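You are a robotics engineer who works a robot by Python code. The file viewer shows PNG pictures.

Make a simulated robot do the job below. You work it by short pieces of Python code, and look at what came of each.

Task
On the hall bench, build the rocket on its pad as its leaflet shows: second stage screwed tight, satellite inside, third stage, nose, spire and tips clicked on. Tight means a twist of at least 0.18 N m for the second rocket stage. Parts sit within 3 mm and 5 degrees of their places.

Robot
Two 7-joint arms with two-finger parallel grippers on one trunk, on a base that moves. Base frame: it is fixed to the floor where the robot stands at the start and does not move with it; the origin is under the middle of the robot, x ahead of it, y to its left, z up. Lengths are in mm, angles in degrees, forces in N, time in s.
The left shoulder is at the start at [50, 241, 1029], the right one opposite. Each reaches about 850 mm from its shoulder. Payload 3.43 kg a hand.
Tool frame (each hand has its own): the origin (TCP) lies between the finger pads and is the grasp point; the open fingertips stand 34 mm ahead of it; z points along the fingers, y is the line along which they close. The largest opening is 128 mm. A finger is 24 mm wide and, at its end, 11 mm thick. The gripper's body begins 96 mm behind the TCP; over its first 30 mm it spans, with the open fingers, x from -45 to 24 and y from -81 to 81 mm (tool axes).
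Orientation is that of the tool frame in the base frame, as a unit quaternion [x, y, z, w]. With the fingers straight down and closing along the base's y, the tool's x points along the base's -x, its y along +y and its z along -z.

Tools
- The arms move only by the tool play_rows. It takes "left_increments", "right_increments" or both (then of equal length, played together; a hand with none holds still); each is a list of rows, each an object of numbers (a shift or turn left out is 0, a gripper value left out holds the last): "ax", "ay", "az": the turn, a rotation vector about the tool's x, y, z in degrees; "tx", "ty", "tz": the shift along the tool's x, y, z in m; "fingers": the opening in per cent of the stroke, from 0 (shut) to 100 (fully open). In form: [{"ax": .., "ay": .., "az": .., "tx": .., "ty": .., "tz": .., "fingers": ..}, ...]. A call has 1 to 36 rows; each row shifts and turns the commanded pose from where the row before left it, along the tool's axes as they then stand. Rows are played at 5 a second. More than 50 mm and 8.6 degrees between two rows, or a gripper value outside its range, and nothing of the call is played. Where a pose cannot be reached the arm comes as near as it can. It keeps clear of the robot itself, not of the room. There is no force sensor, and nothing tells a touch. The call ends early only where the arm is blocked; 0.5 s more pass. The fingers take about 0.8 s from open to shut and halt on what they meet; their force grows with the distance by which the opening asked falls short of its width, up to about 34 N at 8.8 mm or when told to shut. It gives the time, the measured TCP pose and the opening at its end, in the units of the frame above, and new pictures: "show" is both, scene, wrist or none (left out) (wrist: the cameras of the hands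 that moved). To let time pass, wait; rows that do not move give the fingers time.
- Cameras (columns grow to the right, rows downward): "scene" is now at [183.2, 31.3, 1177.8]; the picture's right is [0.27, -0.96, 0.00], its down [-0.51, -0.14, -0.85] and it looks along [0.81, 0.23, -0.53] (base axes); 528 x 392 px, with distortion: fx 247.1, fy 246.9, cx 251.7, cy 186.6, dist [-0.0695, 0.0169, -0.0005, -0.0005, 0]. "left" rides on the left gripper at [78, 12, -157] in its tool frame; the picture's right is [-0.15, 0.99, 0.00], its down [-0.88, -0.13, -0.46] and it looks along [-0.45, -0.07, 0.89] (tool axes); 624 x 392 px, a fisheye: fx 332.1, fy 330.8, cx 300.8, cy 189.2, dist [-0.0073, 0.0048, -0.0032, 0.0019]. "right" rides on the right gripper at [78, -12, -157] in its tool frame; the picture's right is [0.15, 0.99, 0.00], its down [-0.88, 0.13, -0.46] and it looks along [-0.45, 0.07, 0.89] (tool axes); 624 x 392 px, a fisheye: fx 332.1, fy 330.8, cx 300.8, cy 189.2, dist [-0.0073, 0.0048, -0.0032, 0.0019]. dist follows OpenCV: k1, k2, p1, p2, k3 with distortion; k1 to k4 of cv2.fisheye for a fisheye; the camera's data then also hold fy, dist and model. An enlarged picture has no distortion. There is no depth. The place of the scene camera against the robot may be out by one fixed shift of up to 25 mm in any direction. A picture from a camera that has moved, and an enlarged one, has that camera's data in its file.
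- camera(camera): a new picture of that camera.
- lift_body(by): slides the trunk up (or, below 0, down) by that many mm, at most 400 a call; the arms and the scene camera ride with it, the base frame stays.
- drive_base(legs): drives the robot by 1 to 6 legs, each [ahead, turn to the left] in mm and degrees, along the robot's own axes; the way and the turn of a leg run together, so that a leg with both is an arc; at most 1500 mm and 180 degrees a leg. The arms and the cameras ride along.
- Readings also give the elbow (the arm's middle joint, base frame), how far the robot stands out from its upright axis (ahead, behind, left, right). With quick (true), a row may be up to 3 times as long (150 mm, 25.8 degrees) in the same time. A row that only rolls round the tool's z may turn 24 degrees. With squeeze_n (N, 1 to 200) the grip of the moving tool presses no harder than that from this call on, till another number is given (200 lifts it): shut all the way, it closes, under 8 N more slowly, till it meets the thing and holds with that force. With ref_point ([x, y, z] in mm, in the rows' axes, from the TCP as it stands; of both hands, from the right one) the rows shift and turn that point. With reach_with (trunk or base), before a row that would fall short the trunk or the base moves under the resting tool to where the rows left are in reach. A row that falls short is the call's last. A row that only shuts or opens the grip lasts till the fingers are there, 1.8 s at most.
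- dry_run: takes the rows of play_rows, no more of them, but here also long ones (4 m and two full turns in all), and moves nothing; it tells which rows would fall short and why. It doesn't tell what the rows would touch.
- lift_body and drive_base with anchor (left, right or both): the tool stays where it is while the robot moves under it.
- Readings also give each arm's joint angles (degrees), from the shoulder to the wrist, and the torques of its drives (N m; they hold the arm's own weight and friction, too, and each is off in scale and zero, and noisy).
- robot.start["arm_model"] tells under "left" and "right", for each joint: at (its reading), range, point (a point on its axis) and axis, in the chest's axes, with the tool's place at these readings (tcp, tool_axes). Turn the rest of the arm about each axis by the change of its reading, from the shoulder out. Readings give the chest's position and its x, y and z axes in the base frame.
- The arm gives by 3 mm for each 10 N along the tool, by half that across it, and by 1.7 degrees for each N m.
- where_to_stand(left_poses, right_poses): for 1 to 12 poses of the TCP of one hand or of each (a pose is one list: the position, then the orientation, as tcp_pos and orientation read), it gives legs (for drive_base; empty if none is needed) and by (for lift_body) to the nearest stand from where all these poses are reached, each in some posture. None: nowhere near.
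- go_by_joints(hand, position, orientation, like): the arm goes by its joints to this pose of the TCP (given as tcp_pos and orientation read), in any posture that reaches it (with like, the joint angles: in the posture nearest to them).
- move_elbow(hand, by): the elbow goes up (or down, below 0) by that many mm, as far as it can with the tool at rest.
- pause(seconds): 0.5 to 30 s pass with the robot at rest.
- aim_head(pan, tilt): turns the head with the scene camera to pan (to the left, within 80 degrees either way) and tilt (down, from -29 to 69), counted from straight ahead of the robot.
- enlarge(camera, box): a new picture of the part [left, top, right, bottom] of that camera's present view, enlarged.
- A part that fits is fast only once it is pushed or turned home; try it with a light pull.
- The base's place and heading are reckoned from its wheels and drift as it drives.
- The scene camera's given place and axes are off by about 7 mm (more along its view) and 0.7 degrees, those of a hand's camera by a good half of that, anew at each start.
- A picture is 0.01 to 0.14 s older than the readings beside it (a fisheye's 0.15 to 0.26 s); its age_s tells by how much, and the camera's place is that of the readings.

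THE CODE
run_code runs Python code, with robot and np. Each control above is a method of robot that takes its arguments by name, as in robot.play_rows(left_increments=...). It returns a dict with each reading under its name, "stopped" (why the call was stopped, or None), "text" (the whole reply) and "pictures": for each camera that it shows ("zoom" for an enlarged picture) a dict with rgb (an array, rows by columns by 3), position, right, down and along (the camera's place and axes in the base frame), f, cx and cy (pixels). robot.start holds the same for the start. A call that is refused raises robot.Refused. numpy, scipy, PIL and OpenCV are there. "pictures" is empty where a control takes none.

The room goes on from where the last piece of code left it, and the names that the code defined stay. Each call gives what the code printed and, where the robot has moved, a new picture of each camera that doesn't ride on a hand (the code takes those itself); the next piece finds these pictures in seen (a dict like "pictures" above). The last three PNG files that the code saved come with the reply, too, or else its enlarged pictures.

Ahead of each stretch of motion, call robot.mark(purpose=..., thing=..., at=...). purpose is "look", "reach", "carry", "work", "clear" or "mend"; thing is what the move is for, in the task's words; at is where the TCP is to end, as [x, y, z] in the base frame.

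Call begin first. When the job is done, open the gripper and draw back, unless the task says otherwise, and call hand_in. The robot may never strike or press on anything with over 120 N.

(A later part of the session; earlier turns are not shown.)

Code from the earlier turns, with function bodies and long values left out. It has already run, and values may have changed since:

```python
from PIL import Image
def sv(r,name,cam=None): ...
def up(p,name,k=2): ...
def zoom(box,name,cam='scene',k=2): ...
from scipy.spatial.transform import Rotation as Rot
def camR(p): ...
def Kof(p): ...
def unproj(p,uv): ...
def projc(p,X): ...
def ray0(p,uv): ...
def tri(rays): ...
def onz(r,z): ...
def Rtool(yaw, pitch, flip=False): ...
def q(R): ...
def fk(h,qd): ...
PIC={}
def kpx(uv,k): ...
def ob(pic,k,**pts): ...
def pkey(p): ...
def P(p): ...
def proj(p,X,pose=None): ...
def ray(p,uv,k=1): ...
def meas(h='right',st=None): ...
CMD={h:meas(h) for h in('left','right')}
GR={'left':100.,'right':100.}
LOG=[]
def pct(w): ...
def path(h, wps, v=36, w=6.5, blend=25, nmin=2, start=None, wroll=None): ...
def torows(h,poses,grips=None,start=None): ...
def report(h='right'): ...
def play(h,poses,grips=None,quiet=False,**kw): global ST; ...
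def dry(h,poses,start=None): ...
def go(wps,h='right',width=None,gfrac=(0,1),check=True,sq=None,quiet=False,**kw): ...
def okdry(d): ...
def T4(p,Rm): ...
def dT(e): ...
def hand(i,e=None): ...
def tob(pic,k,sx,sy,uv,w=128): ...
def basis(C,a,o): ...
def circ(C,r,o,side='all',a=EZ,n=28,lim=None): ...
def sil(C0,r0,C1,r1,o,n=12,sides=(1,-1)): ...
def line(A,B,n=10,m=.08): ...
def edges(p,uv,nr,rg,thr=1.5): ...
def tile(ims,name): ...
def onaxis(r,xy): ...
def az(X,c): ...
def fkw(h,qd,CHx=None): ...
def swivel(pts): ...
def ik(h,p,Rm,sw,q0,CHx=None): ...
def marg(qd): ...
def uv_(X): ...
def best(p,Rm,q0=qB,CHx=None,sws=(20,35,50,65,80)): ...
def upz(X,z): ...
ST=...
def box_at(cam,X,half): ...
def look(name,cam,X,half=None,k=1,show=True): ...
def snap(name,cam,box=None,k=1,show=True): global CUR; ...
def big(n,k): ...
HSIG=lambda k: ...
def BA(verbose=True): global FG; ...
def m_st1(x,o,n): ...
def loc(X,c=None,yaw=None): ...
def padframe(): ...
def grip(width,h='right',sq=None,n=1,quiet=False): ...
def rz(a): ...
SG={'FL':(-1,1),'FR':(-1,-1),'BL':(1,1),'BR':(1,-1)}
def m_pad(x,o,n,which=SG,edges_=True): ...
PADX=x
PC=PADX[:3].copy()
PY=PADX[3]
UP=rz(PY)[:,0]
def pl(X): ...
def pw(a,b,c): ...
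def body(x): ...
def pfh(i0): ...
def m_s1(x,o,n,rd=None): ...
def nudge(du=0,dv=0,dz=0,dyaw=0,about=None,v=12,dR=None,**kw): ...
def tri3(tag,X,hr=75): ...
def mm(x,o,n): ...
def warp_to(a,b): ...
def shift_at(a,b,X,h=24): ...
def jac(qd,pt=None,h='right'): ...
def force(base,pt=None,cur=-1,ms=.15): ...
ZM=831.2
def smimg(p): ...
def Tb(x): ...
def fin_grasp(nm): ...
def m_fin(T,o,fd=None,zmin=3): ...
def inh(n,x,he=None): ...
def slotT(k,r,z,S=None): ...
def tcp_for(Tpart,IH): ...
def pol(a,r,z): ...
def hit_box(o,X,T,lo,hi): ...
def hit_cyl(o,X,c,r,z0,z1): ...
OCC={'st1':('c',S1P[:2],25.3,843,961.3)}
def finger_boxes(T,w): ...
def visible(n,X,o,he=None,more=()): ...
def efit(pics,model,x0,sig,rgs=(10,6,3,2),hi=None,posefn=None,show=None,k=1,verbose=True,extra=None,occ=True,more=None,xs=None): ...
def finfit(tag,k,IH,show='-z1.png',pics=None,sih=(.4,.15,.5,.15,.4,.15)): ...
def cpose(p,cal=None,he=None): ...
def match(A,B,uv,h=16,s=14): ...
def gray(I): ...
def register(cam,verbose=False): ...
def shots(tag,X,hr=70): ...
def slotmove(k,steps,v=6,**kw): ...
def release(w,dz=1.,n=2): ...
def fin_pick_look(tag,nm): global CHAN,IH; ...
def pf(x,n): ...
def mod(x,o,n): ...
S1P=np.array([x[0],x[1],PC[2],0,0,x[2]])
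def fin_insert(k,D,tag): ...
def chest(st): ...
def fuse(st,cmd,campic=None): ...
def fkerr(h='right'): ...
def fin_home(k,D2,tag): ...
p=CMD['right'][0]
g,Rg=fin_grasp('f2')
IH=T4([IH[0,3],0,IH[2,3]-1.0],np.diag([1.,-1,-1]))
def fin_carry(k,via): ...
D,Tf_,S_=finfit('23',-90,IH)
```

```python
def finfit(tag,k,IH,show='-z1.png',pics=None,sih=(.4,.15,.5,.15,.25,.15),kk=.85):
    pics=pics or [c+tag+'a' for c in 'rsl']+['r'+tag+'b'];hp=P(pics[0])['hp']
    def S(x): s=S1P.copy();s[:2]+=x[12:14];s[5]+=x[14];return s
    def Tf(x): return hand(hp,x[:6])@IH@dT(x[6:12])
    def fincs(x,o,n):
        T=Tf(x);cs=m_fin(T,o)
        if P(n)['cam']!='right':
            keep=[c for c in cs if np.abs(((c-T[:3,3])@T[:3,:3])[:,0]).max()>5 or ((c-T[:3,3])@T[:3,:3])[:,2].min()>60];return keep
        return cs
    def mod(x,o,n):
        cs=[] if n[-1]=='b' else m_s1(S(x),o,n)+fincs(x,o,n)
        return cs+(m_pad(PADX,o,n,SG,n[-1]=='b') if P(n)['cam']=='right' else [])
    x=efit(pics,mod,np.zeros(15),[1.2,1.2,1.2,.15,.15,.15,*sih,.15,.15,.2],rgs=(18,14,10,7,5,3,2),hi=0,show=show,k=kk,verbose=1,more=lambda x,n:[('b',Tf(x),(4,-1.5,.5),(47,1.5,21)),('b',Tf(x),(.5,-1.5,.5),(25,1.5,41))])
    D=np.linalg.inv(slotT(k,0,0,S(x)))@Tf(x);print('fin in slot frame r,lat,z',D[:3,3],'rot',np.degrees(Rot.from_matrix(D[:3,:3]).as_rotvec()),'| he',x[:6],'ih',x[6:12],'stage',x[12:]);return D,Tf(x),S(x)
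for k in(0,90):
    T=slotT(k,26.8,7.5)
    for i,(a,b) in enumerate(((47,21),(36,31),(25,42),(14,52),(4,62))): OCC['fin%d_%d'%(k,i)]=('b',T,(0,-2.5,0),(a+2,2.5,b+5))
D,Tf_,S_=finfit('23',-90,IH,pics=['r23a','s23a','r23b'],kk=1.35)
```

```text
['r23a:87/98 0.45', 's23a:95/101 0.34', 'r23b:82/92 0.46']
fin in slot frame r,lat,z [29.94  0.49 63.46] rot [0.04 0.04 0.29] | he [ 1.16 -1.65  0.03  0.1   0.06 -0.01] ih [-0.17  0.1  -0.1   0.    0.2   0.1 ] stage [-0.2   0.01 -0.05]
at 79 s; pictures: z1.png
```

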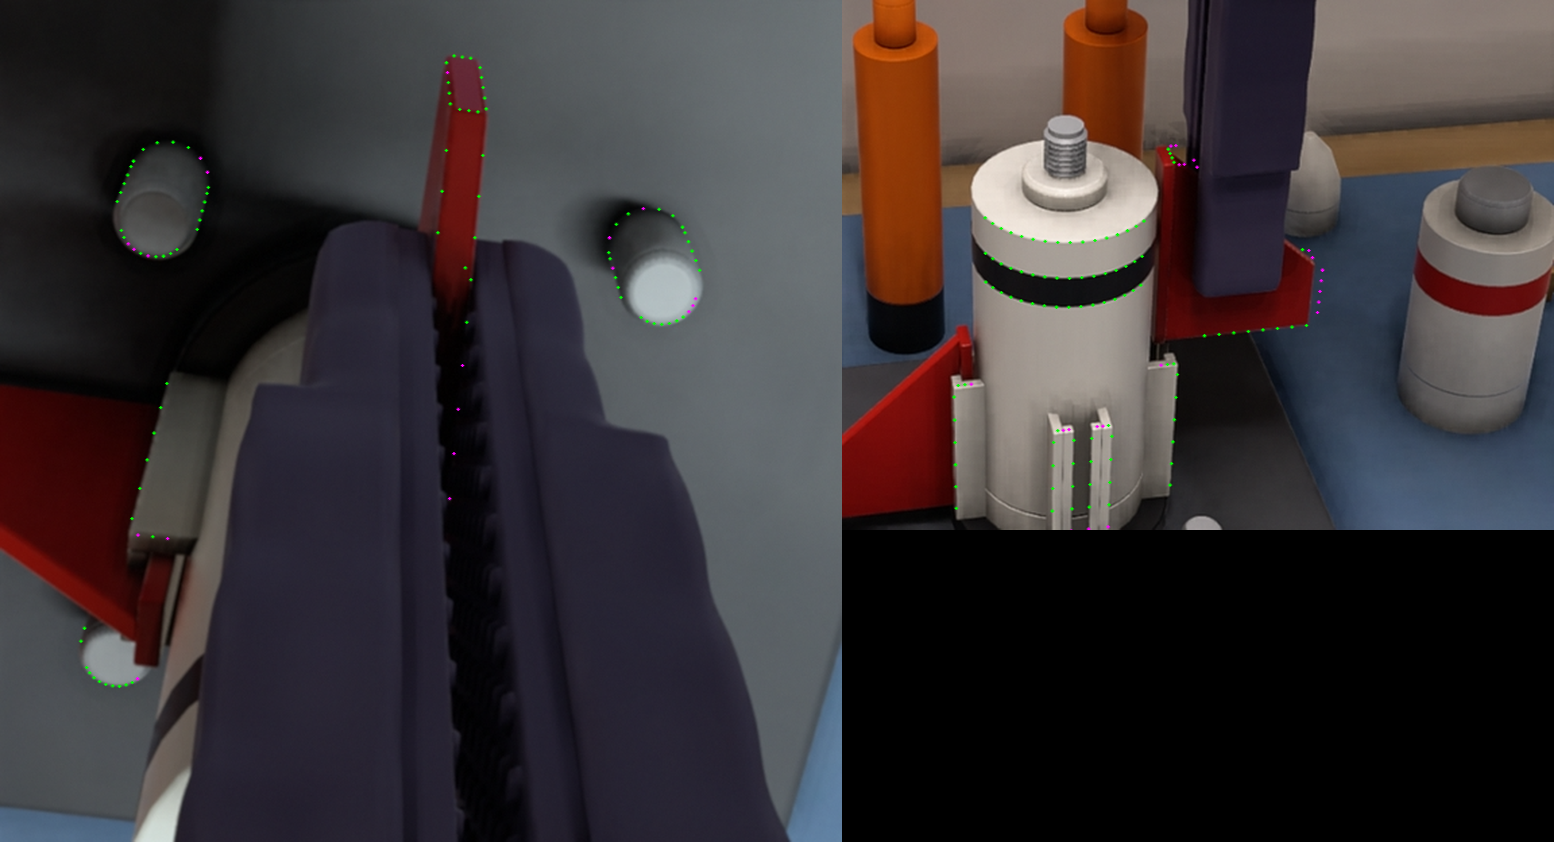

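```python
print(PIC['r23a']['age_s'],PIC['r23b']['age_s'],PIC['s23a']['age_s'])
def settle(s=.5):
    global ST
    ST=robot.pause(seconds=s);LOG.append(('right',CMD['right'],meas(),ST['right_joint angles'],ST['right_joint torques']))
settle();report()
shots('24',pw(0,-40,85));D,Tf_,S_=finfit('24',-90,IH,pics=['r24a','s24a','r24b'],kk=1.35)
print(shift_at('r23a','r24a',pw(36.8,-36.8,20),30),shift_at('s23a','s24a',pw(0,-72,70),20))
```

```text
0.194 0.194 0.017
t=79.3 right meas [786.  306.2 963.3] meas-cmd [-0.35  0.73  0.66] rot [-0.07 -0.09  0.21] w 2.8 
  q [74.6, 74.7, -58.8, 91.6, 86.1, -106.5, -37.9] tq [9.65, 3.85, 6.05, 1.91, 0.26, -0.12, 0.02] elbow [668.3, 41.3, 1115.0] chest z 1131.5 
['r24a:83/96 0.51', 's24a:108/110 0.35', 'r24b:86/95 0.53']
fin in slot frame r,lat,z [28.11  0.96 62.63] rot [ 0.01 -0.33  0.29] | he [ 1.14  0.57 -0.5  -0.05  0.01 -0.03] ih [-0.16  0.1  -0.22 -0.03 -0.09  0.07] stage [-0.19  0.02 -0.06]
[ 2.48 -7.26  0.96] [0.93 0.39 0.98]
at 79 s; pictures: scene, z1.png
```

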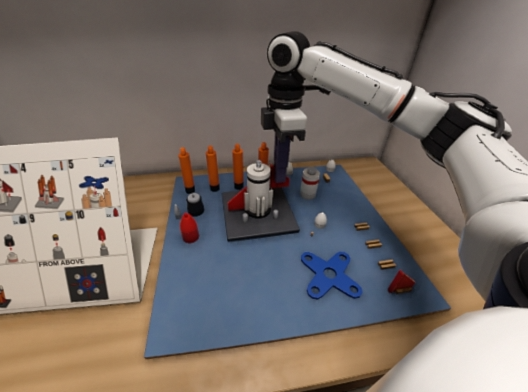

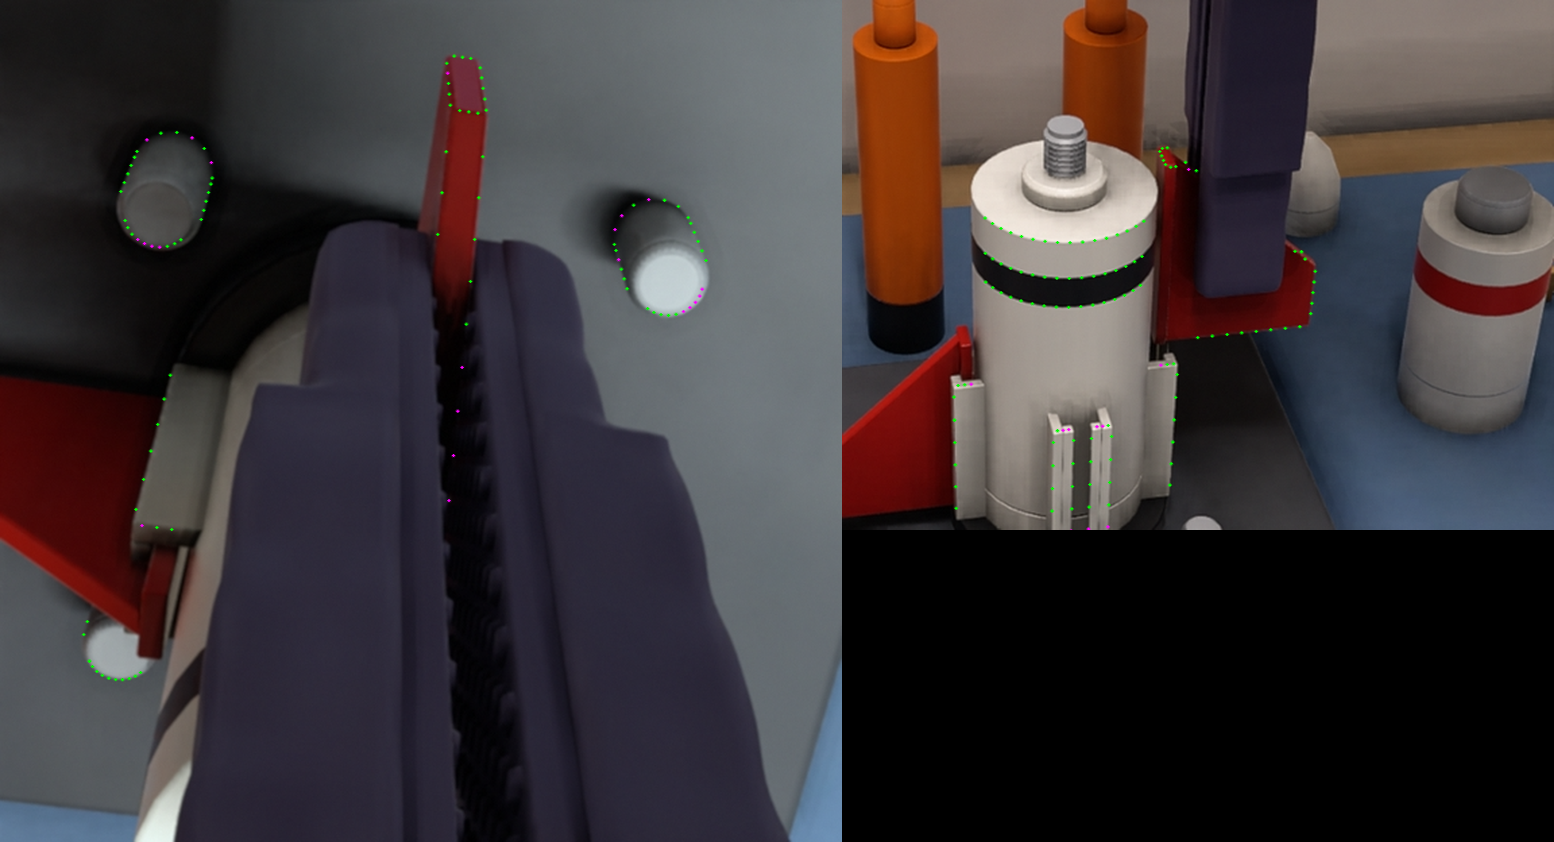

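```python
WOFF=np.array([1.1,.55,0.])
_fuse=fuse
def fuse(st,cmd,campic=None):
    T=_fuse(st,cmd,campic);T[:3,3]+=WOFF;return T
def go(wps,h='right',width=None,gfrac=(0,1),check=True,sq=None,quiet=False,hold=2,**kw):
    ps=path(h,wps,**kw);g=None
    if width is not None:
        f=np.clip((np.arange(1,len(ps)+1)/len(ps)-gfrac[0])/(gfrac[1]-gfrac[0]),0,1);g=[None if x==0 else GR[h]+(pct(width)-GR[h])*x for x in f]+[None]*hold
    if check:
        d=dry(h,ps)
        if not okdry(d): print('DRY:',d['text']); raise RuntimeError('not reachable')
    return play(h,ps+[ps[-1]]*hold,g,quiet=quiet,**({'squeeze_n':sq} if sq else {}))
def tcp_for(Tpart,IH): T=Tpart@np.linalg.inv(IH);return T[:3,3]-WOFF,T[:3,:3]
slotmove(-90,[(26.55-D[0,3],-D[1,3],61.2-D[2,3])],v=2)
shots('25',pw(0,-35,80));D,Tf_,S_=finfit('25',-90,IH,show=None)
def fin_enter(k,D,tag):
    b0=len(LOG)-1;A=rz(S1P[5]+k);dr,dl=26.5-D[0,3],-D[1,3]*.7
    slotmove(k,[(dr,dl,-.6),(dr,dl,56.5-D[2,3])],v=2.5)
    w=force([b0],np.r_[S1P[:2],PC[2]+57]+A@[28,0,0]);shots(tag,np.r_[S1P[:2],PC[2]+75]+A@[35,0,0]);D2,_,_=finfit(tag,k,IH)
    return (w[2]<3.5 and D2[2,3]<58),D2
if abs(D[1,3])<.6:
    ok,D=fin_enter(-90,D,'26')
    if ok: D=fin_home(-90,D,'27')
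```

```text
t=80.4 right meas [785.4 306.9 961.5] meas-cmd [0.45 0.26 0.29] rot [-0.07 -0.09  0.21] w 2.8 
  q [74.5, 74.5, -58.8, 91.7, 86.1, -106.3, -37.6] tq [9.82, 4.24, 6.26, 2.2, 0.27, -0.03, 0.03] elbow [672.5, 38.8, 1112.4] chest z 1131.5 
['r25a:85/95 0.54', 's25a:114/115 0.35', 'l25a:45/45 0.42', 'r25b:84/97 0.46']
fin in slot frame r,lat,z [26.58  0.41 61.14] rot [-0.04 -0.37  0.41] | he [ 0.2  -0.36 -0.53 -0.14  0.01 -0.01] ih [-0.15  0.13 -0.2  -0.03 -0.15  0.09] stage [-0.05  0.09 -0.09]
t=81.7 right meas [784.1 307.2 959. ] meas-cmd [-0.55  0.57  2.44] rot [ 0.28 -0.2   0.21] w 2.8 
  q [74.1, 74.8, -58.8, 91.9, 86.1, -105.6, -37.6] tq [8.2, 3.37, 4.33, 2.13, 0.31, 0.09, 0.01] elbow [671.1, 39.3, 1113.8] chest z 1131.6 
force on hand (u,v,z) N [-0.23 -0.87  5.41] moment [ 0.02 -0.01 -0.02] dtq [-1.62 -0.87 -1.93 -0.07  0.04  0.12 -0.02]
['r26a:78/94 0.58', 's26a:118/120 0.38', 'l26a:39/39 0.35', 'r26b:82/97 0.47']
fin in slot frame r,lat,z [26.48  0.32 59.61] rot [ 0.16 -0.15  0.38] | he [ 0.08 -0.42  0.58 -0.17  0.03  0.01] ih [-0.15  0.14 -0.1  -0.03 -0.13  0.09] stage [ 0.07  0.08 -0.13]
at 82 s; pictures: scene, z1.png
```

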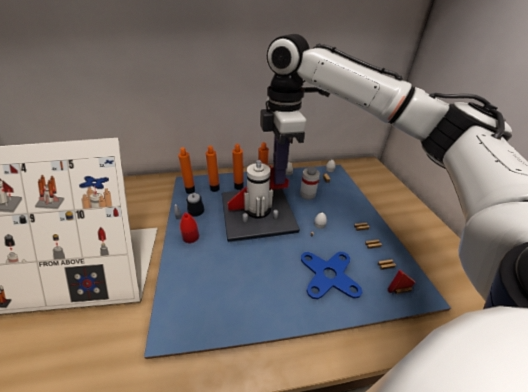

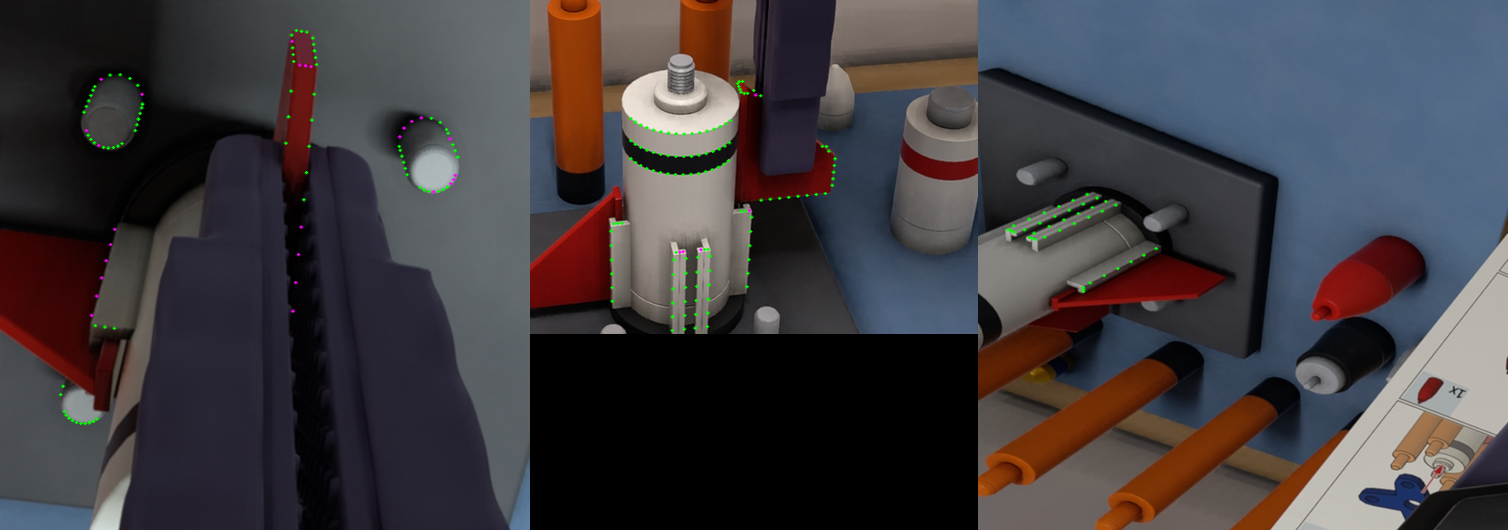

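```python
slotmove(-90,[(0,-.3,.8),(0,-1.1,.8),(0,-1.0,0)],v=.8)
w=force([-3],pw(0,-28,57));shots('27',pw(0,-35,75));D,_,_=finfit('27',-90,IH)
```

```text
t=83.2 right meas [783.3 304.9 956.1] meas-cmd [-0.4  -1.41 -0.46] rot [ 0.03 -0.16  0.21] w 2.8 
  q [73.8, 74.9, -58.9, 92.2, 86.1, -105.5, -37.4] tq [9.83, 4.08, 6.25, 2.18, 0.32, -0.07, 0.0] elbow [672.5, 40.3, 1115.3] chest z 1131.5 
force on hand (u,v,z) N [ 0.14 -0.03 -0.05] moment [ 0.01 -0.02 -0.02] dtq [ 0.01 -0.16 -0.01 -0.02  0.05 -0.04 -0.03]
['r27a:87/99 0.54', 's27a:112/113 0.43', 'l27a:45/45 0.48', 'r27b:84/96 0.44']
fin in slot frame r,lat,z [26.75 -0.75 56.47] rot [0.04 0.1  0.38] | he [-0.09  0.26 -0.43 -0.    0.09 -0.  ] ih [-0.19  0.13 -0.13  0.01  0.17  0.12] stage [-0.15  0.16 -0.12]
at 83 s; pictures: scene, z1.png
```

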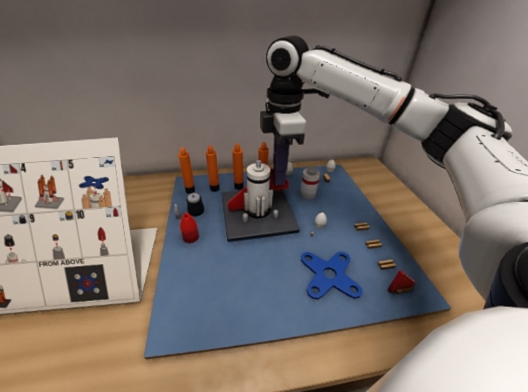

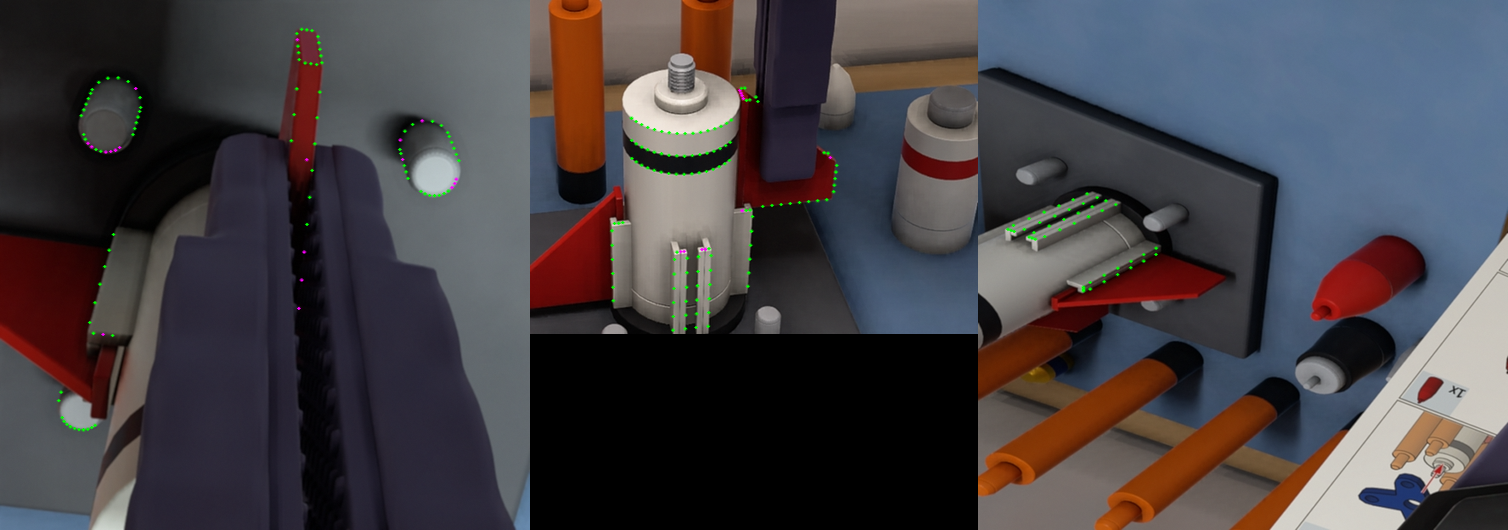

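```python
S1P[:2]-=UP[:2]*.35;D[1,3]+=.35
D=fin_home(-90,D,'28')
assert D[2,3]<9
p=CMD['right'][0];robot.mark(purpose='clear',thing='fin',at=list(upz(p,965)))
release(17)
g,Rg=fin_grasp('f1');g=g-WOFF*.5;robot.mark(purpose='reach',thing='fin',at=list(g))
go([(pol(-90,56,968),None),(pol(-125,150,968),None),(upz(g,940),Rg),(g,None)],width=22,gfrac=(.3,.6),blend=15)
fin_pick_look('29','f1')
```

```text
t=84.9 right meas [784.3 306.8 907.7] meas-cmd [0.27 0.21 0.41] rot [ 0.19 -0.13  0.21] w 2.8 
  q [73.5, 76.6, -67.2, 93.1, 86.5, -96.8, -37.6] tq [9.16, 5.09, 5.97, 1.76, 0.19, -0.11, 0.06] elbow [669.3, 31.3, 1109.4] chest z 1127.7 
force on hand (u,v,z) N [-0.41  0.96  1.06] moment [-0.13 -0.03  0.06] dtq [-0.67  1.01 -0.28 -0.42 -0.13 -0.04  0.06]
['r28a:57/69 0.50', 's28a:112/117 0.35', 'l28a:39/46 0.64', 'r28b:72/73 0.46']
fin in slot frame r,lat,z [27.23 -0.07  7.95] rot [-0.16 -0.15  0.61] | he [ 0.27  0.06 -0.38 -0.21  0.2  -0.09] ih [ 0.08  0.12  0.29 -0.   -0.05  0.09] stage [ 0.11  0.65 -0.35]
t=89.3 right meas [597.2  54.4 888.3] meas-cmd [ 0.73 -0.03  2.61] rot [0.16 0.02 0.38] w 20.7 
  q [83.0, 142.5, -89.1, 142.5, 90.8, -83.4, -52.0] tq [-4.1, 3.03, 4.32, 1.71, 0.14, -0.04, 0.06] elbow [415.0, -178.5, 1154.3] chest z 1127.9 
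['r29a:56/56 0.33', 's29a:40/40 0.29']
fin in hand [-21.9    0.43  57.52] [-0.03 -0.42 -0.6 ] he [-0.78  0.57 -0.21  0.1  -0.1   0.01]
at 89 s; pictures: scene, z1.png
```

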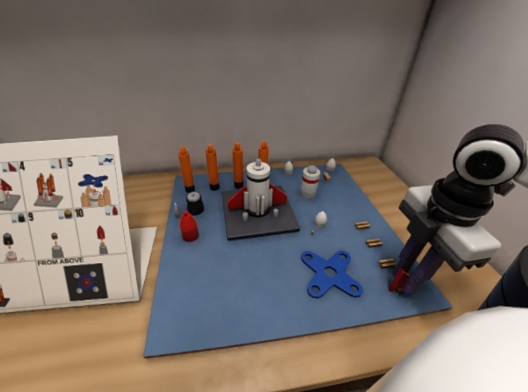

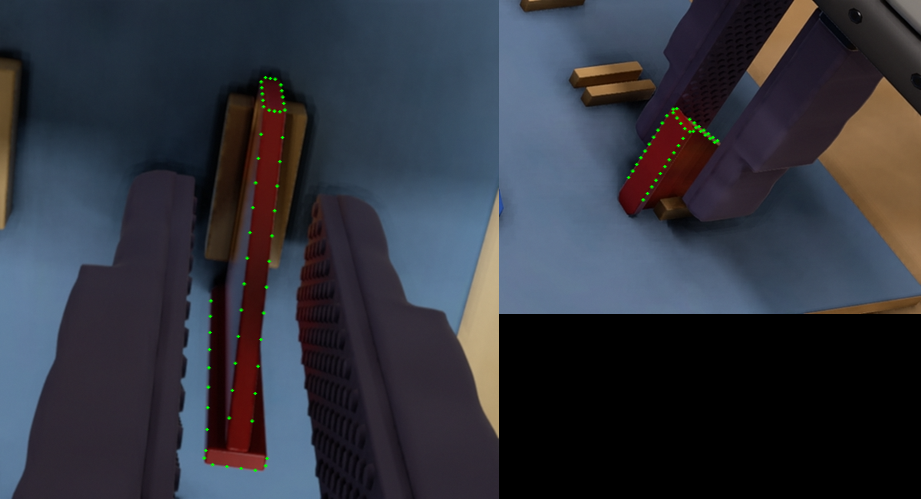

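```python
T=slotT(-90,26.8,7.5)
for i,(a,b) in enumerate(((47,21),(36,31),(25,42),(14,52),(4,62))): OCC['fin-90_%d'%i]=('b',T,(0,-2.5,0),(a+2,2.5,b+5))
grip(0,sq=25,quiet=True)
IH=T4([IH[0,3],0,IH[2,3]-.3],np.diag([1.,-1,-1]))
def fin_carry(k,via):
    p=CMD['right'][0];hv,Rh=tcp_for(slotT(k,27.6,62.5),IH)
    robot.mark(purpose='carry',thing='fin',at=list(hv-[0,0,55]))
    go([(upz(p,928),None)]+via+[(hv+rz(S1P[5]+k)@[9,0,7],Rh),(hv,Rh)],v=30,blend=10)
fin_carry(180,[(pol(-150,170,970),Rtool(PY+40,90))])
shots('30',pw(-40,0,85));CHAN='red';D,Tf_,S_=finfit('30',180,IH)
```

```text
t=94.9 right meas [722.8 335.6 963.3] meas-cmd [ 0.85 -1.16  0.37] rot [-0.15  0.21 -0.07] w 2.8 
  q [74.3, 72.0, -58.3, 102.3, 88.9, -107.6, 66.0] tq [9.84, 3.31, 5.94, 1.76, 0.24, -0.22, 0.04] elbow [676.6, 52.7, 1112.7] chest z 1132.0 
['r30a:77/97 0.54', 's30a:72/76 0.54', 'l30a:35/43 0.72', 'r30b:96/109 0.44']
fin in slot frame r,lat,z [27.86  2.   61.19] rot [ 0.31 -0.11  0.2 ] | he [-0.06 -0.07 -0.44 -0.17 -0.   -0.16] ih [ 0.08  0.03 -0.91  0.05  0.18  0.1 ] stage [ 0.02  0.66 -0.3 ]
at 95 s; pictures: scene, z1.png
```

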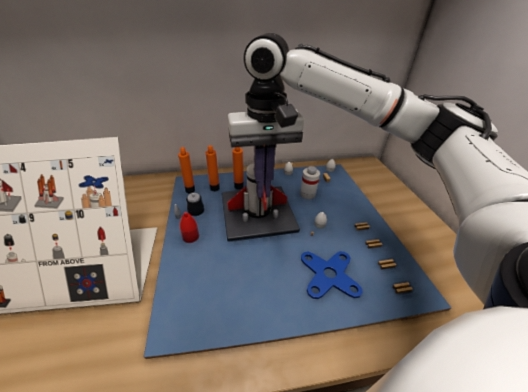

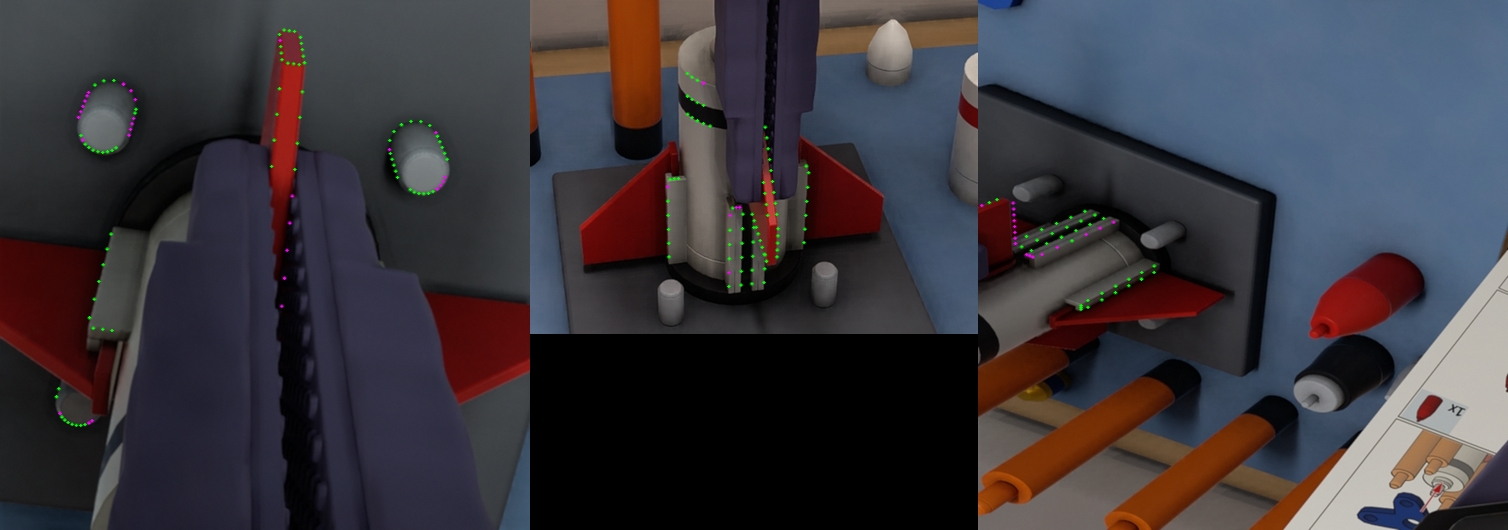

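```python
S1P=S_.copy();register('scene',1);register('left',1)
D,Tf_,S_=finfit('30',180,IH,show=None)
c=proj('s30a',pw(-30,0,55))[0].astype(int);Image.fromarray(PIC['s30a']['rgb'][c[1]-70:c[1]+110,c[0]-90:c[0]+90]).resize((900,900),Image.LANCZOS).save('z1.png');print(pl(S_[:3]),S_[5]-PY)
```

```text
scene reg [-0.02 -0.13  2.02 -0.    0.    0.01] 10 [-0.03  0.11  0.13  0.18  0.   -0.08  0.37 -0.53 -0.57 -0.5   0.01  0.26 -0.13 -0.19 -0.04  0.17  0.06  0.24  0.03  0.  ]
left reg [ 0.26 -0.21 -0.46 -0.01 -0.01  0.03] 6 [ 0.31 -0.53 -0.06 -0.14 -0.49  0.11  0.14  0.39  0.02  0.02 -0.06 -0.01]
['r30a:77/97 0.50', 's30a:71/77 0.50', 'l30a:36/38 0.51', 'r30b:100/109 0.49']
fin in slot frame r,lat,z [27.96  2.15 61.22] rot [ 0.33 -0.12  0.32] | he [-0.04 -0.01 -0.48 -0.18 -0.   -0.14] ih [ 0.1   0.04 -0.84  0.05  0.18  0.11] stage [ 0.06  0.17 -0.1 ]
[0.13 0.39 0.  ] -0.5272375937941689
at 95 s; pictures: z1.png
```

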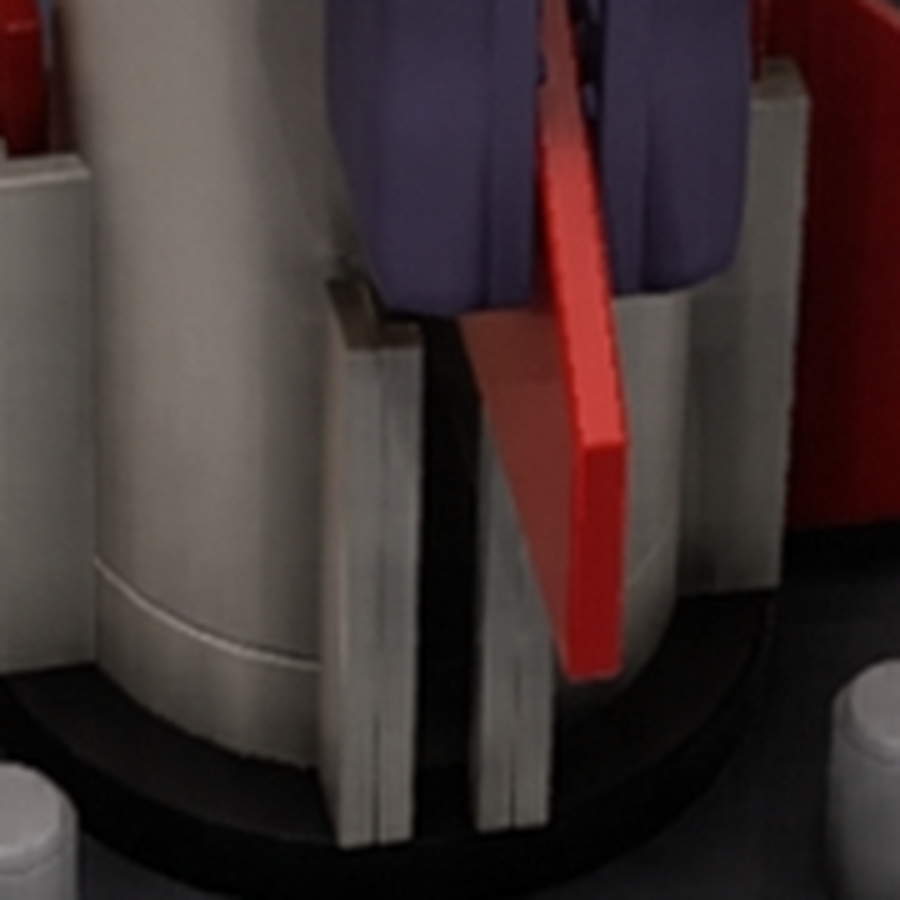

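```python
S1P=S_.copy()
slotmove(180,[(26.6-D[0,3],-D[1,3]-.1,0)],v=2)
shots('31',pw(-35,0,80));D,Tf_,S_=finfit('31',180,IH,show=None)
c=proj('s31a',pw(-30,0,55))[0].astype(int);Image.fromarray(PIC['s31a']['rgb'][c[1]-50:c[1]+90,c[0]-70:c[0]+70]).resize((560,560),Image.LANCZOS).save('z2.png')
if abs(D[1,3])<.45:
    ok,D=fin_enter(180,D,'32')
    if ok: D=fin_home(180,D,'33')
```

```text
t=96.0 right meas [723.2 338.9 962.9] meas-cmd [ 0.67 -0.42 -0.03] rot [-0.15  0.21 -0.07] w 2.8 
  q [74.4, 71.4, -58.3, 101.8, 88.7, -107.7, 66.0] tq [10.03, 4.56, 5.97, 2.01, 0.22, -0.05, 0.01] elbow [677.7, 59.6, 1109.2] chest z 1132.0 
['r31a:84/100 0.54', 's31a:64/73 0.53', 'l31a:39/45 0.41', 'r31b:102/113 0.50']
fin in slot frame r,lat,z [27.03 -0.8  62.13] rot [ 0.27 -0.25  0.44] | he [-0.2  -0.03 -0.7  -0.15  0.04 -0.06] ih [0.34 0.11 0.03 0.04 0.08 0.14] stage [ 0.1  -0.02  0.02]
at 96 s; pictures: scene, z2.png
```

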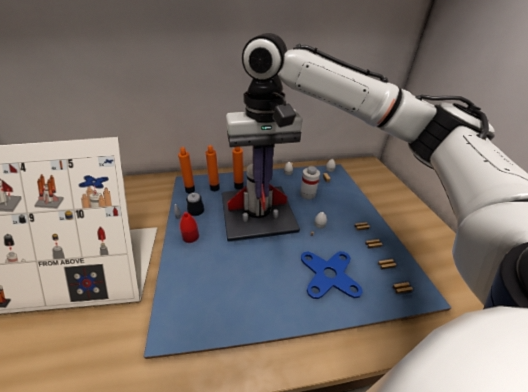

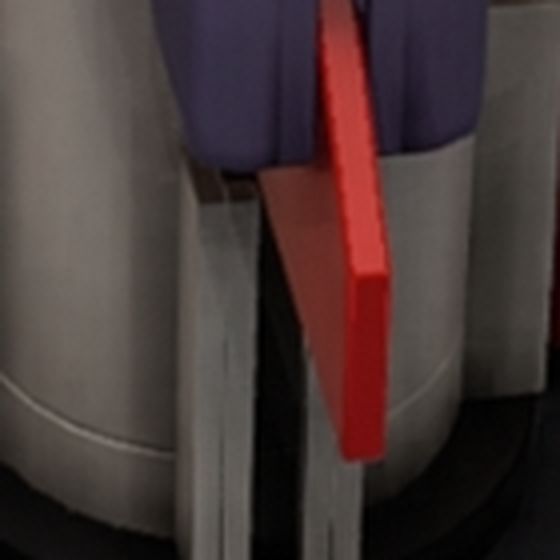

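```python
D[1,3]=-.5
ok,D=fin_enter(180,D,'32')
if ok: D=fin_home(180,D,'33')
```

```text
t=97.3 right meas [723.1 339.  961.8] meas-cmd [-0.04 -0.15  4.5 ] rot [-0.09 -0.13 -0.18] w 2.8 
  q [74.0, 71.6, -58.4, 102.1, 88.4, -107.1, 66.1] tq [8.09, 3.89, 4.34, 1.61, 0.21, 0.07, 0.02] elbow [679.7, 54.4, 1109.6] chest z 1132.0 
force on hand (u,v,z) N [-0.78 -0.47  5.59] moment [ 0.02 -0.05  0.02] dtq [-1.94 -0.67 -1.63 -0.4  -0.01  0.12  0.01]
['r32a:84/101 0.54', 's32a:65/70 0.52', 'l32a:43/46 0.53', 'r32b:99/113 0.42']
fin in slot frame r,lat,z [27.05 -0.95 60.05] rot [0.2  0.01 0.37] | he [-0.79  0.21 -0.09 -0.12  0.06 -0.03] ih [0.35 0.12 0.07 0.04 0.07 0.14] stage [ 0.08 -0.02  0.02]
at 97 s; pictures: scene, z1.png
```

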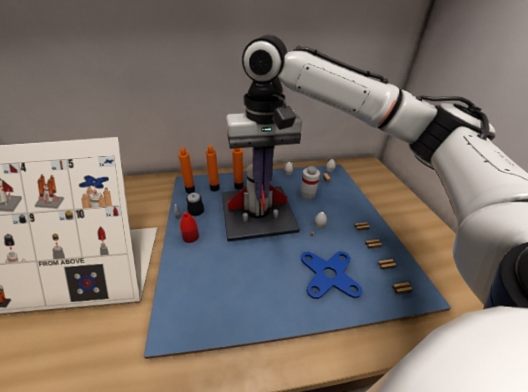

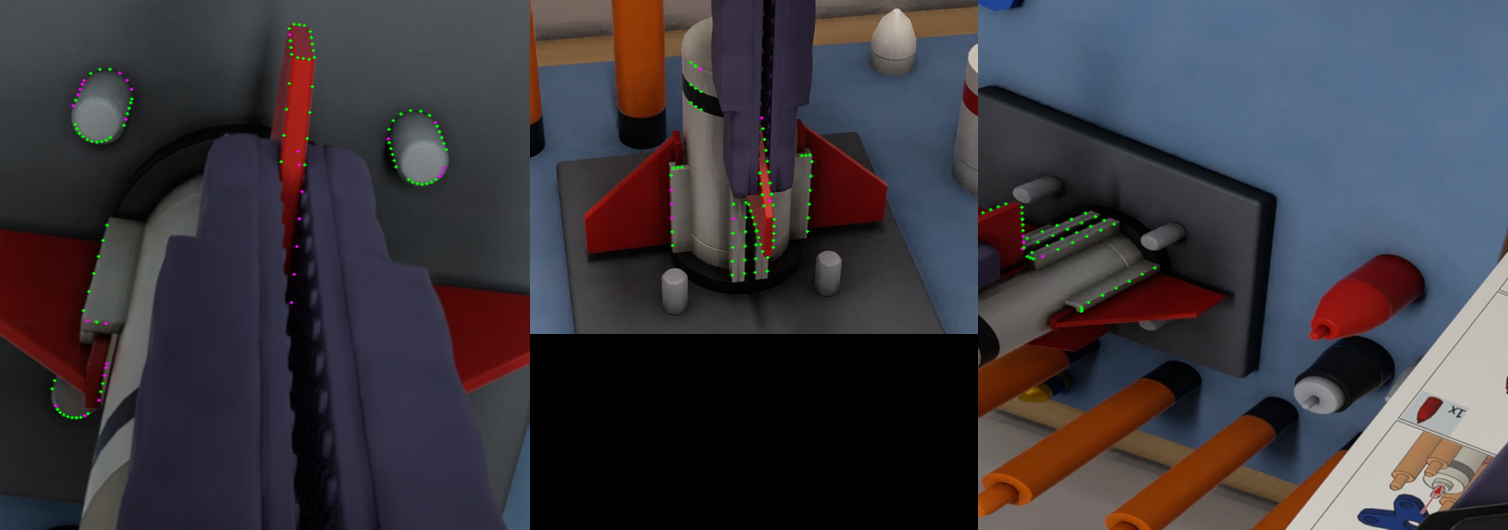

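```python
def fin_slide(k,dr,dl,tag):
    A=rz(S1P[5]+k);slotmove(k,[(dr*.3,dl*.3,1.2),(dr,dl*1.1,1.2),(dr,dl,0)],v=.8)
    w=force([-3],np.r_[S1P[:2],PC[2]+57]+A@[28,0,0]);shots(tag,np.r_[S1P[:2],PC[2]+75]+A@[35,0,0]);D2,_,_=finfit(tag,k,IH)
    return (w[2]<3.5 and D2[2,3]<58),D2
ok,D=fin_slide(180,-.2,.8,'33')
if ok: D=fin_home(180,D,'34')
```

```text
t=99.0 right meas [723.5 338.5 961.7] meas-cmd [-0.08  0.04  4.4 ] rot [0.34 0.06 0.05] w 2.8 
  q [73.9, 72.0, -58.3, 102.2, 88.6, -106.7, 65.7] tq [8.05, 4.59, 4.27, 1.35, -0.31, -0.26, 0.03] elbow [674.9, 55.2, 1109.7] chest z 1130.0 
force on hand (u,v,z) N [-1.82  1.08  5.57] moment [ 0.06 -0.01 -0.  ] dtq [-1.98  0.03 -1.7  -0.66 -0.53 -0.21  0.02]
['r33a:83/97 0.53', 's33a:70/72 0.50', 'l33a:45/47 0.57', 'r33b:99/106 0.44']
fin in slot frame r,lat,z [26.8  -0.75 59.96] rot [-0.16  0.09  0.54] | he [-0.6   0.22  0.69 -0.16 -0.03 -0.03] ih [0.35 0.1  0.04 0.04 0.09 0.15] stage [ 0.14 -0.03  0.02]
at 99 s; pictures: scene, z1.png
```

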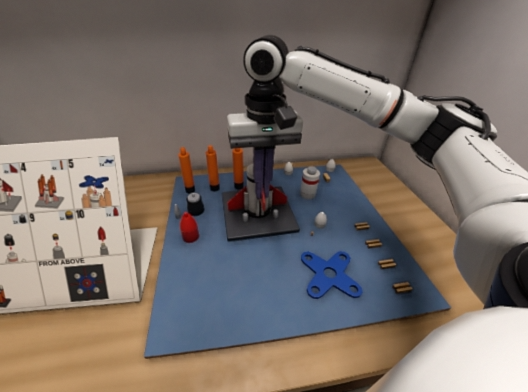

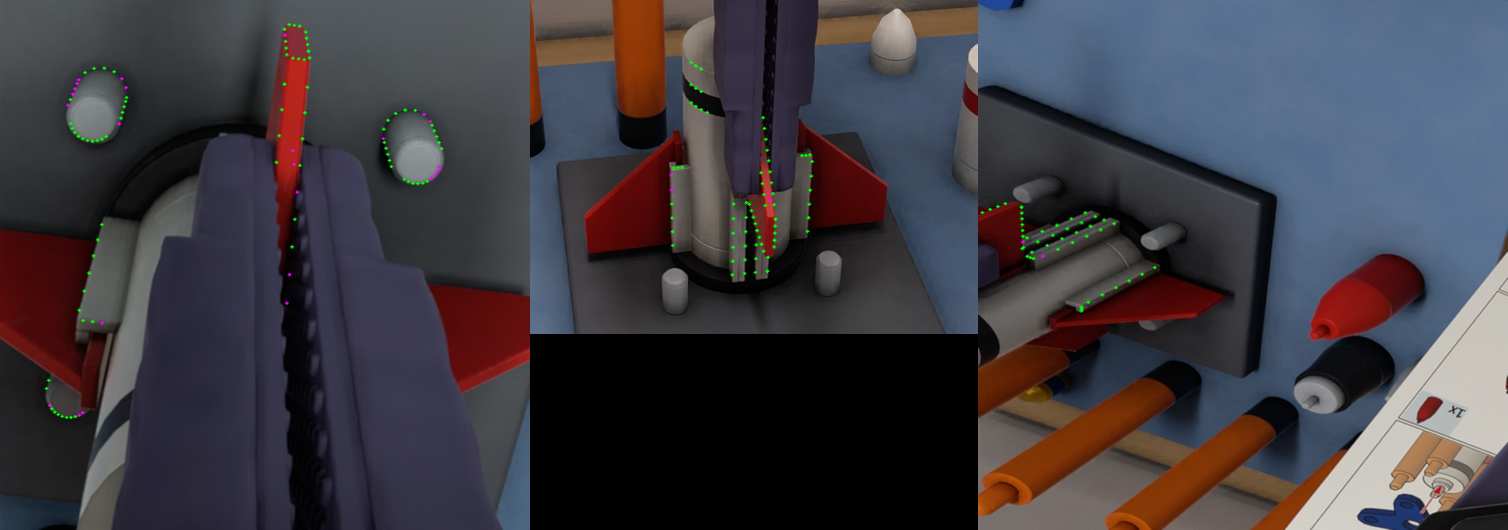

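```python
slotmove(180,[(.1,.1,3.2),(.1,.2,3.2),(.1,.2,0)],v=1.3)
w=force([-4],pw(-28,0,57));shots('34',pw(-35,0,75));D,_,_=finfit('34',180,IH)
if w[2]<3.5 and D[2,3]<58: D=fin_home(180,D,'35')
```

```text
t=100.9 right meas [725.3 337.6 956.5] meas-cmd [ 1.75 -0.64 -0.8 ] rot [ 0.    0.   -0.07] w 2.8 
  q [73.5, 72.1, -58.4, 102.2, 88.4, -106.5, 65.6] tq [10.67, 3.8, 6.18, 1.78, 0.18, -0.14, 0.05] elbow [677.6, 52.7, 1107.7] chest z 1130.0 
force on hand (u,v,z) N [-0.07 -0.21 -1.15] moment [ 0.1  -0.04  0.04] dtq [ 0.64 -0.76  0.21 -0.23 -0.04 -0.09  0.04]
['r34a:80/94 0.53', 's34a:59/69 0.62', 'l34a:44/46 0.52', 'r34b:96/106 0.45']
fin in slot frame r,lat,z [26.25  0.69 56.26] rot [ 0.16 -0.07  0.36] | he [-0.51 -0.03 -0.34 -0.17  0.01 -0.01] ih [0.36 0.11 0.1  0.06 0.08 0.16] stage [ 0.19 -0.42  0.16]
t=102.6 right meas [724.1 337.3 907.7] meas-cmd [ 1.   -1.21 -0.53] rot [ 0.    0.   -0.07] w 2.8 
  q [67.6, 73.2, -60.5, 103.4, 85.6, -99.2, 65.4] tq [9.25, 5.73, 6.07, 2.31, 0.34, -0.02, 0.0] elbow [674.3, 43.7, 1099.9] chest z 1130.0 
force on hand (u,v,z) N [0.6  0.77 1.42] moment [-0.25  0.09 -0.05] dtq [-1.42  1.93 -0.11  0.53  0.16  0.12 -0.05]
['r35a:46/65 0.57', 's35a:42/45 0.49', 'l35a:25/33 0.68', 'r35b:72/85 0.36']
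fin in slot frame r,lat,z [26.46  0.24  8.01] rot [0.06 0.07 0.4 ] | he [ 0.17 -0.22 -0.25 -0.07 -0.01 -0.05] ih [0.42 0.07 0.05 0.02 0.1  0.08] stage [ 0.15 -0.08 -0.02]
at 103 s; pictures: scene, z1.png
```

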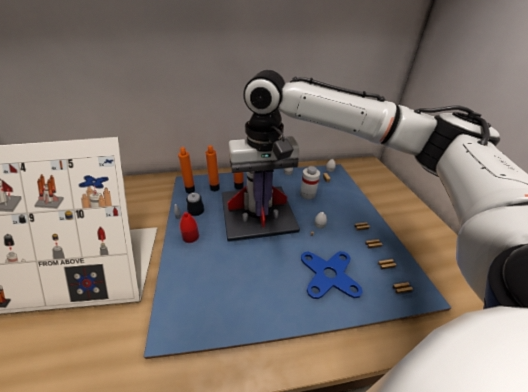

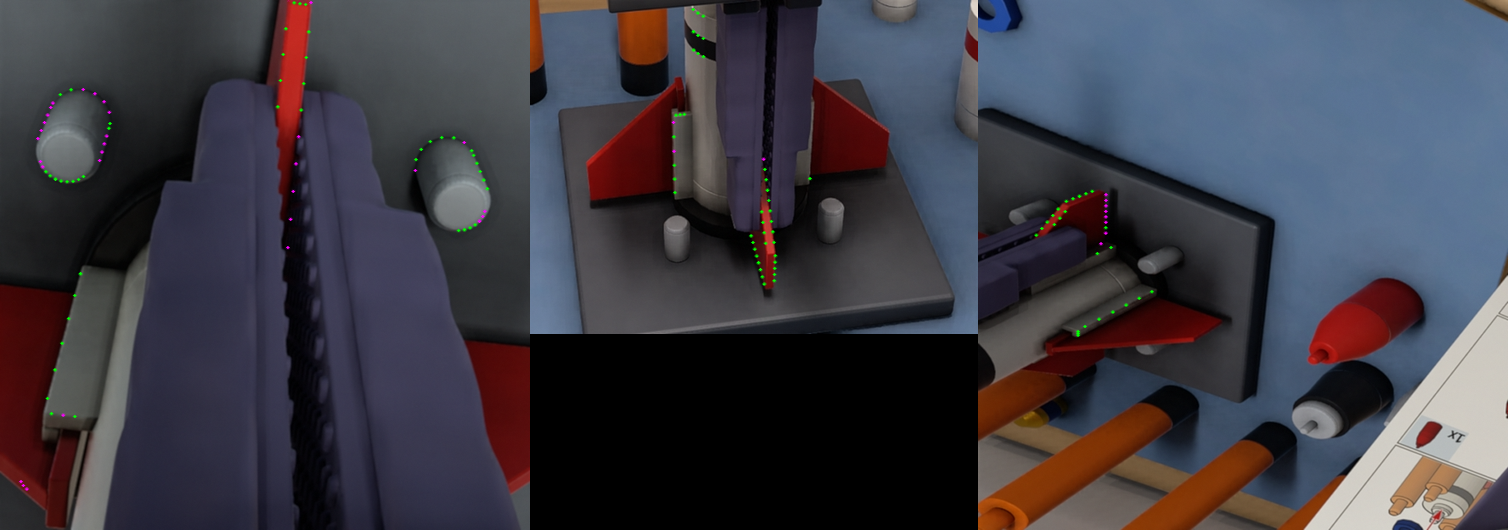

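```python
CHAN=None
T=slotT(180,26.8,7.5)
for i,(a,b) in enumerate(((47,21),(36,31),(25,42),(14,52),(4,62))): OCC['fin180_%d'%i]=('b',T,(0,-2.5,0),(a+2,2.5,b+5))
BD=[12.,19.,119.,6.,137.]
def m_boost(T,o,bd=None,top=True):
    r,zb,H,rp,hp=BD if bd is None else bd;a=T[:3,2];W=lambda z:T[:3,3]+a*z
    cs=[circ(W(0),r,o,'near',a,n=14),circ(W(zb),r,o,'near',a,n=14),circ(W(H),r,o,'all',a,n=20)]+sil(W(2),r,W(H-2),r,o,n=16)
    if top: cs+=sil(W(H+3),rp,W(hp-4),rp,o,n=4)+[circ(W(hp),rp-1.6,o,'far',a,n=6,lim=(130,230))]
    return cs
look('s35c','scene',pw(125,140,60),show=False);look('l35c','left',pw(125,100,60),show=False)
BO={}
for nm,(u,v),pics in(('b2',(126,104),['s3c','s35c','l3a','l35c']),('b3',(125,33),['s3c','l3a','r3a','s13a']),('b4',(122,-38),['s3c','l3a','r3a','s23a']),('b1',(127,175),['s3c','s35c','l3a'])):
    p=onz(ray('s3c',dict(b1=(261,389),b2=(436,373),b3=(607,358),b4=(775,345))[nm],2),ZM)
    if nm=='b2': x=efit(pics,lambda x,o,n:m_boost(Tb(np.r_[x[:3],0,0,0]),o,x[3:]),[*p]+BD,[4,4,.3,1,3,4,1,4],rgs=(16,10,6,3,2),occ=False,show='z1.png',k=.68);BD=list(x[3:])
    else: x=efit(pics,lambda x,o,n:m_boost(Tb(np.r_[x[:3],0,0,0]),o),p,[4,4,.3],rgs=(16,10,6,3,2),occ=False,verbose=1)
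    BO[nm]=x[:3];print(nm,x[:3],pl(x[:3]))
```

```text
fit [849.93 489.93 830.82  13.7   21.27 118.68   6.82 136.87] 
 sd [0.17 0.05 0.17 0.05 0.23 0.18 0.11 0.22] ['s3c:87/92 0.47', 's35c:70/91 0.46', 'l3a:85/91 0.49', 'l35c:89/92 0.47']
b2 [849.93 489.93 830.82] [119.45 103.55 -12.39]
['s3c:90/91 0.43', 'l3a:79/84 0.49', 'r3a:43/49 0.52', 's13a:68/86 0.53']
b3 [870.48 423.1  830.74] [117.45  33.67 -12.47]
['s3c:91/94 0.41', 'l3a:43/45 0.62', 'r3a:49/52 0.53', 's23a:42/48 0.53']
b4 [890.93 356.37 830.81] [115.4  -36.09 -12.4 ]
['s3c:91/93 0.35', 's35c:89/92 0.50', 'l3a:29/37 0.72']
b1 [828.73 556.41 830.6 ] [120.73 173.32 -12.6 ]
at 103 s; pictures: z1.png
```

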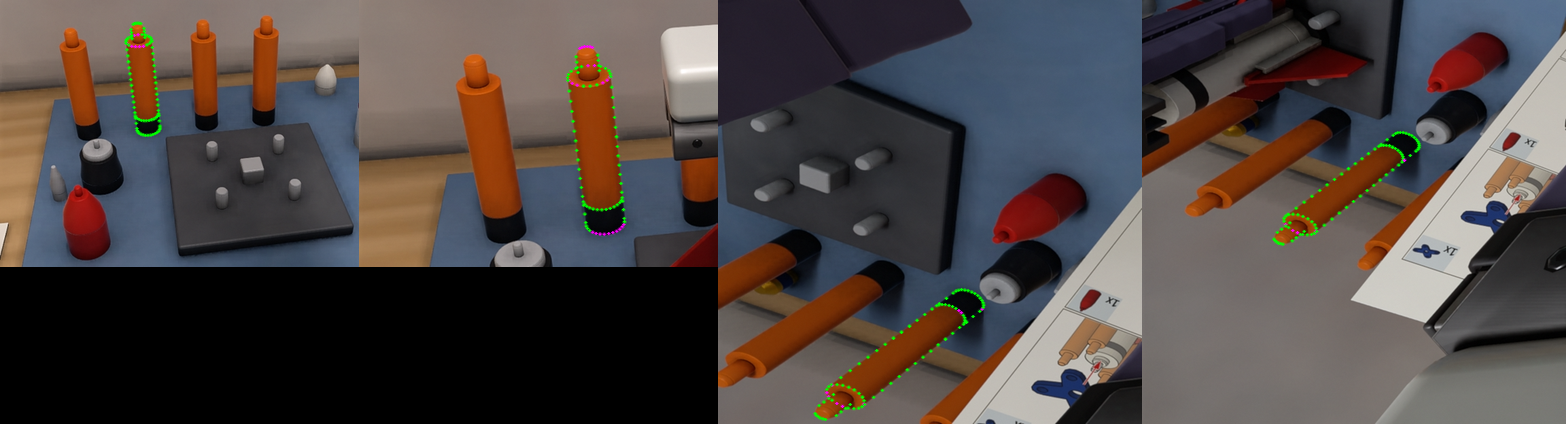

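```python
def boost_look(tag,nm):
    global IH,CHAN
    CHAN=None;g=CMD['right'][0];look('r%sa'%tag,'right',g-[0,0,45],80,show=False);look('s%sa'%tag,'scene',g-[0,0,45],show=False);register('scene')
    x=efit(['r%sa'%tag,'s%sa'%tag],lambda x,o,n:m_boost(Tb(x),o),np.r_[BO[nm],0,0,0,[0]*6],[.7,.7,.3,.15,.15,0,1.,1.,1.,.2,.2,.2],rgs=(20,14,8,5,3,2),hi=6,show='z1.png',verbose=1,k=.9)
    IH=inh('r%sa'%tag,x,x[6:]);a=IH[:3,2];c=IH[:3,3]+a*116;print('axis at grip height in hand',c,'pos',pl(x[:3]),x[3:5],'he',x[6:])
p=CMD['right'][0];robot.mark(purpose='clear',thing='fin',at=list(upz(p,1030)))
release(17)
g=upz(BO['b4'],947)-WOFF;Rg=Rtool(10,78);robot.mark(purpose='reach',thing='booster',at=list(g))
go([(pol(180,55,1036),None),(upz(g,1028),Rg),(g,None)],width=46,gfrac=(.35,.7),blend=18)
boost_look('36','b4')
```

```text
t=106.5 right meas [892.  355.  946.4] meas-cmd [ 2.17 -0.82 -0.6 ] rot [-0.16  0.23  0.14] w 46.0 
  q [85.9, 64.0, -73.8, 70.0, 74.8, -93.6, 49.7] tq [12.37, 2.07, 5.95, 2.33, 0.13, 0.08, -0.01] elbow [684.1, 100.2, 1121.0] chest z 1127.2 
['r36a:81/91 0.57', 's36a:40/43 0.53']
axis at grip height in hand [ 1.8  -0.14 -0.75] pos [115.39 -36.22 -12.33] [ 0.07 -0.18] he [ 0.09  0.31 -0.38 -0.12  0.31 -0.  ]
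at 107 s; pictures: scene, z1.png
```

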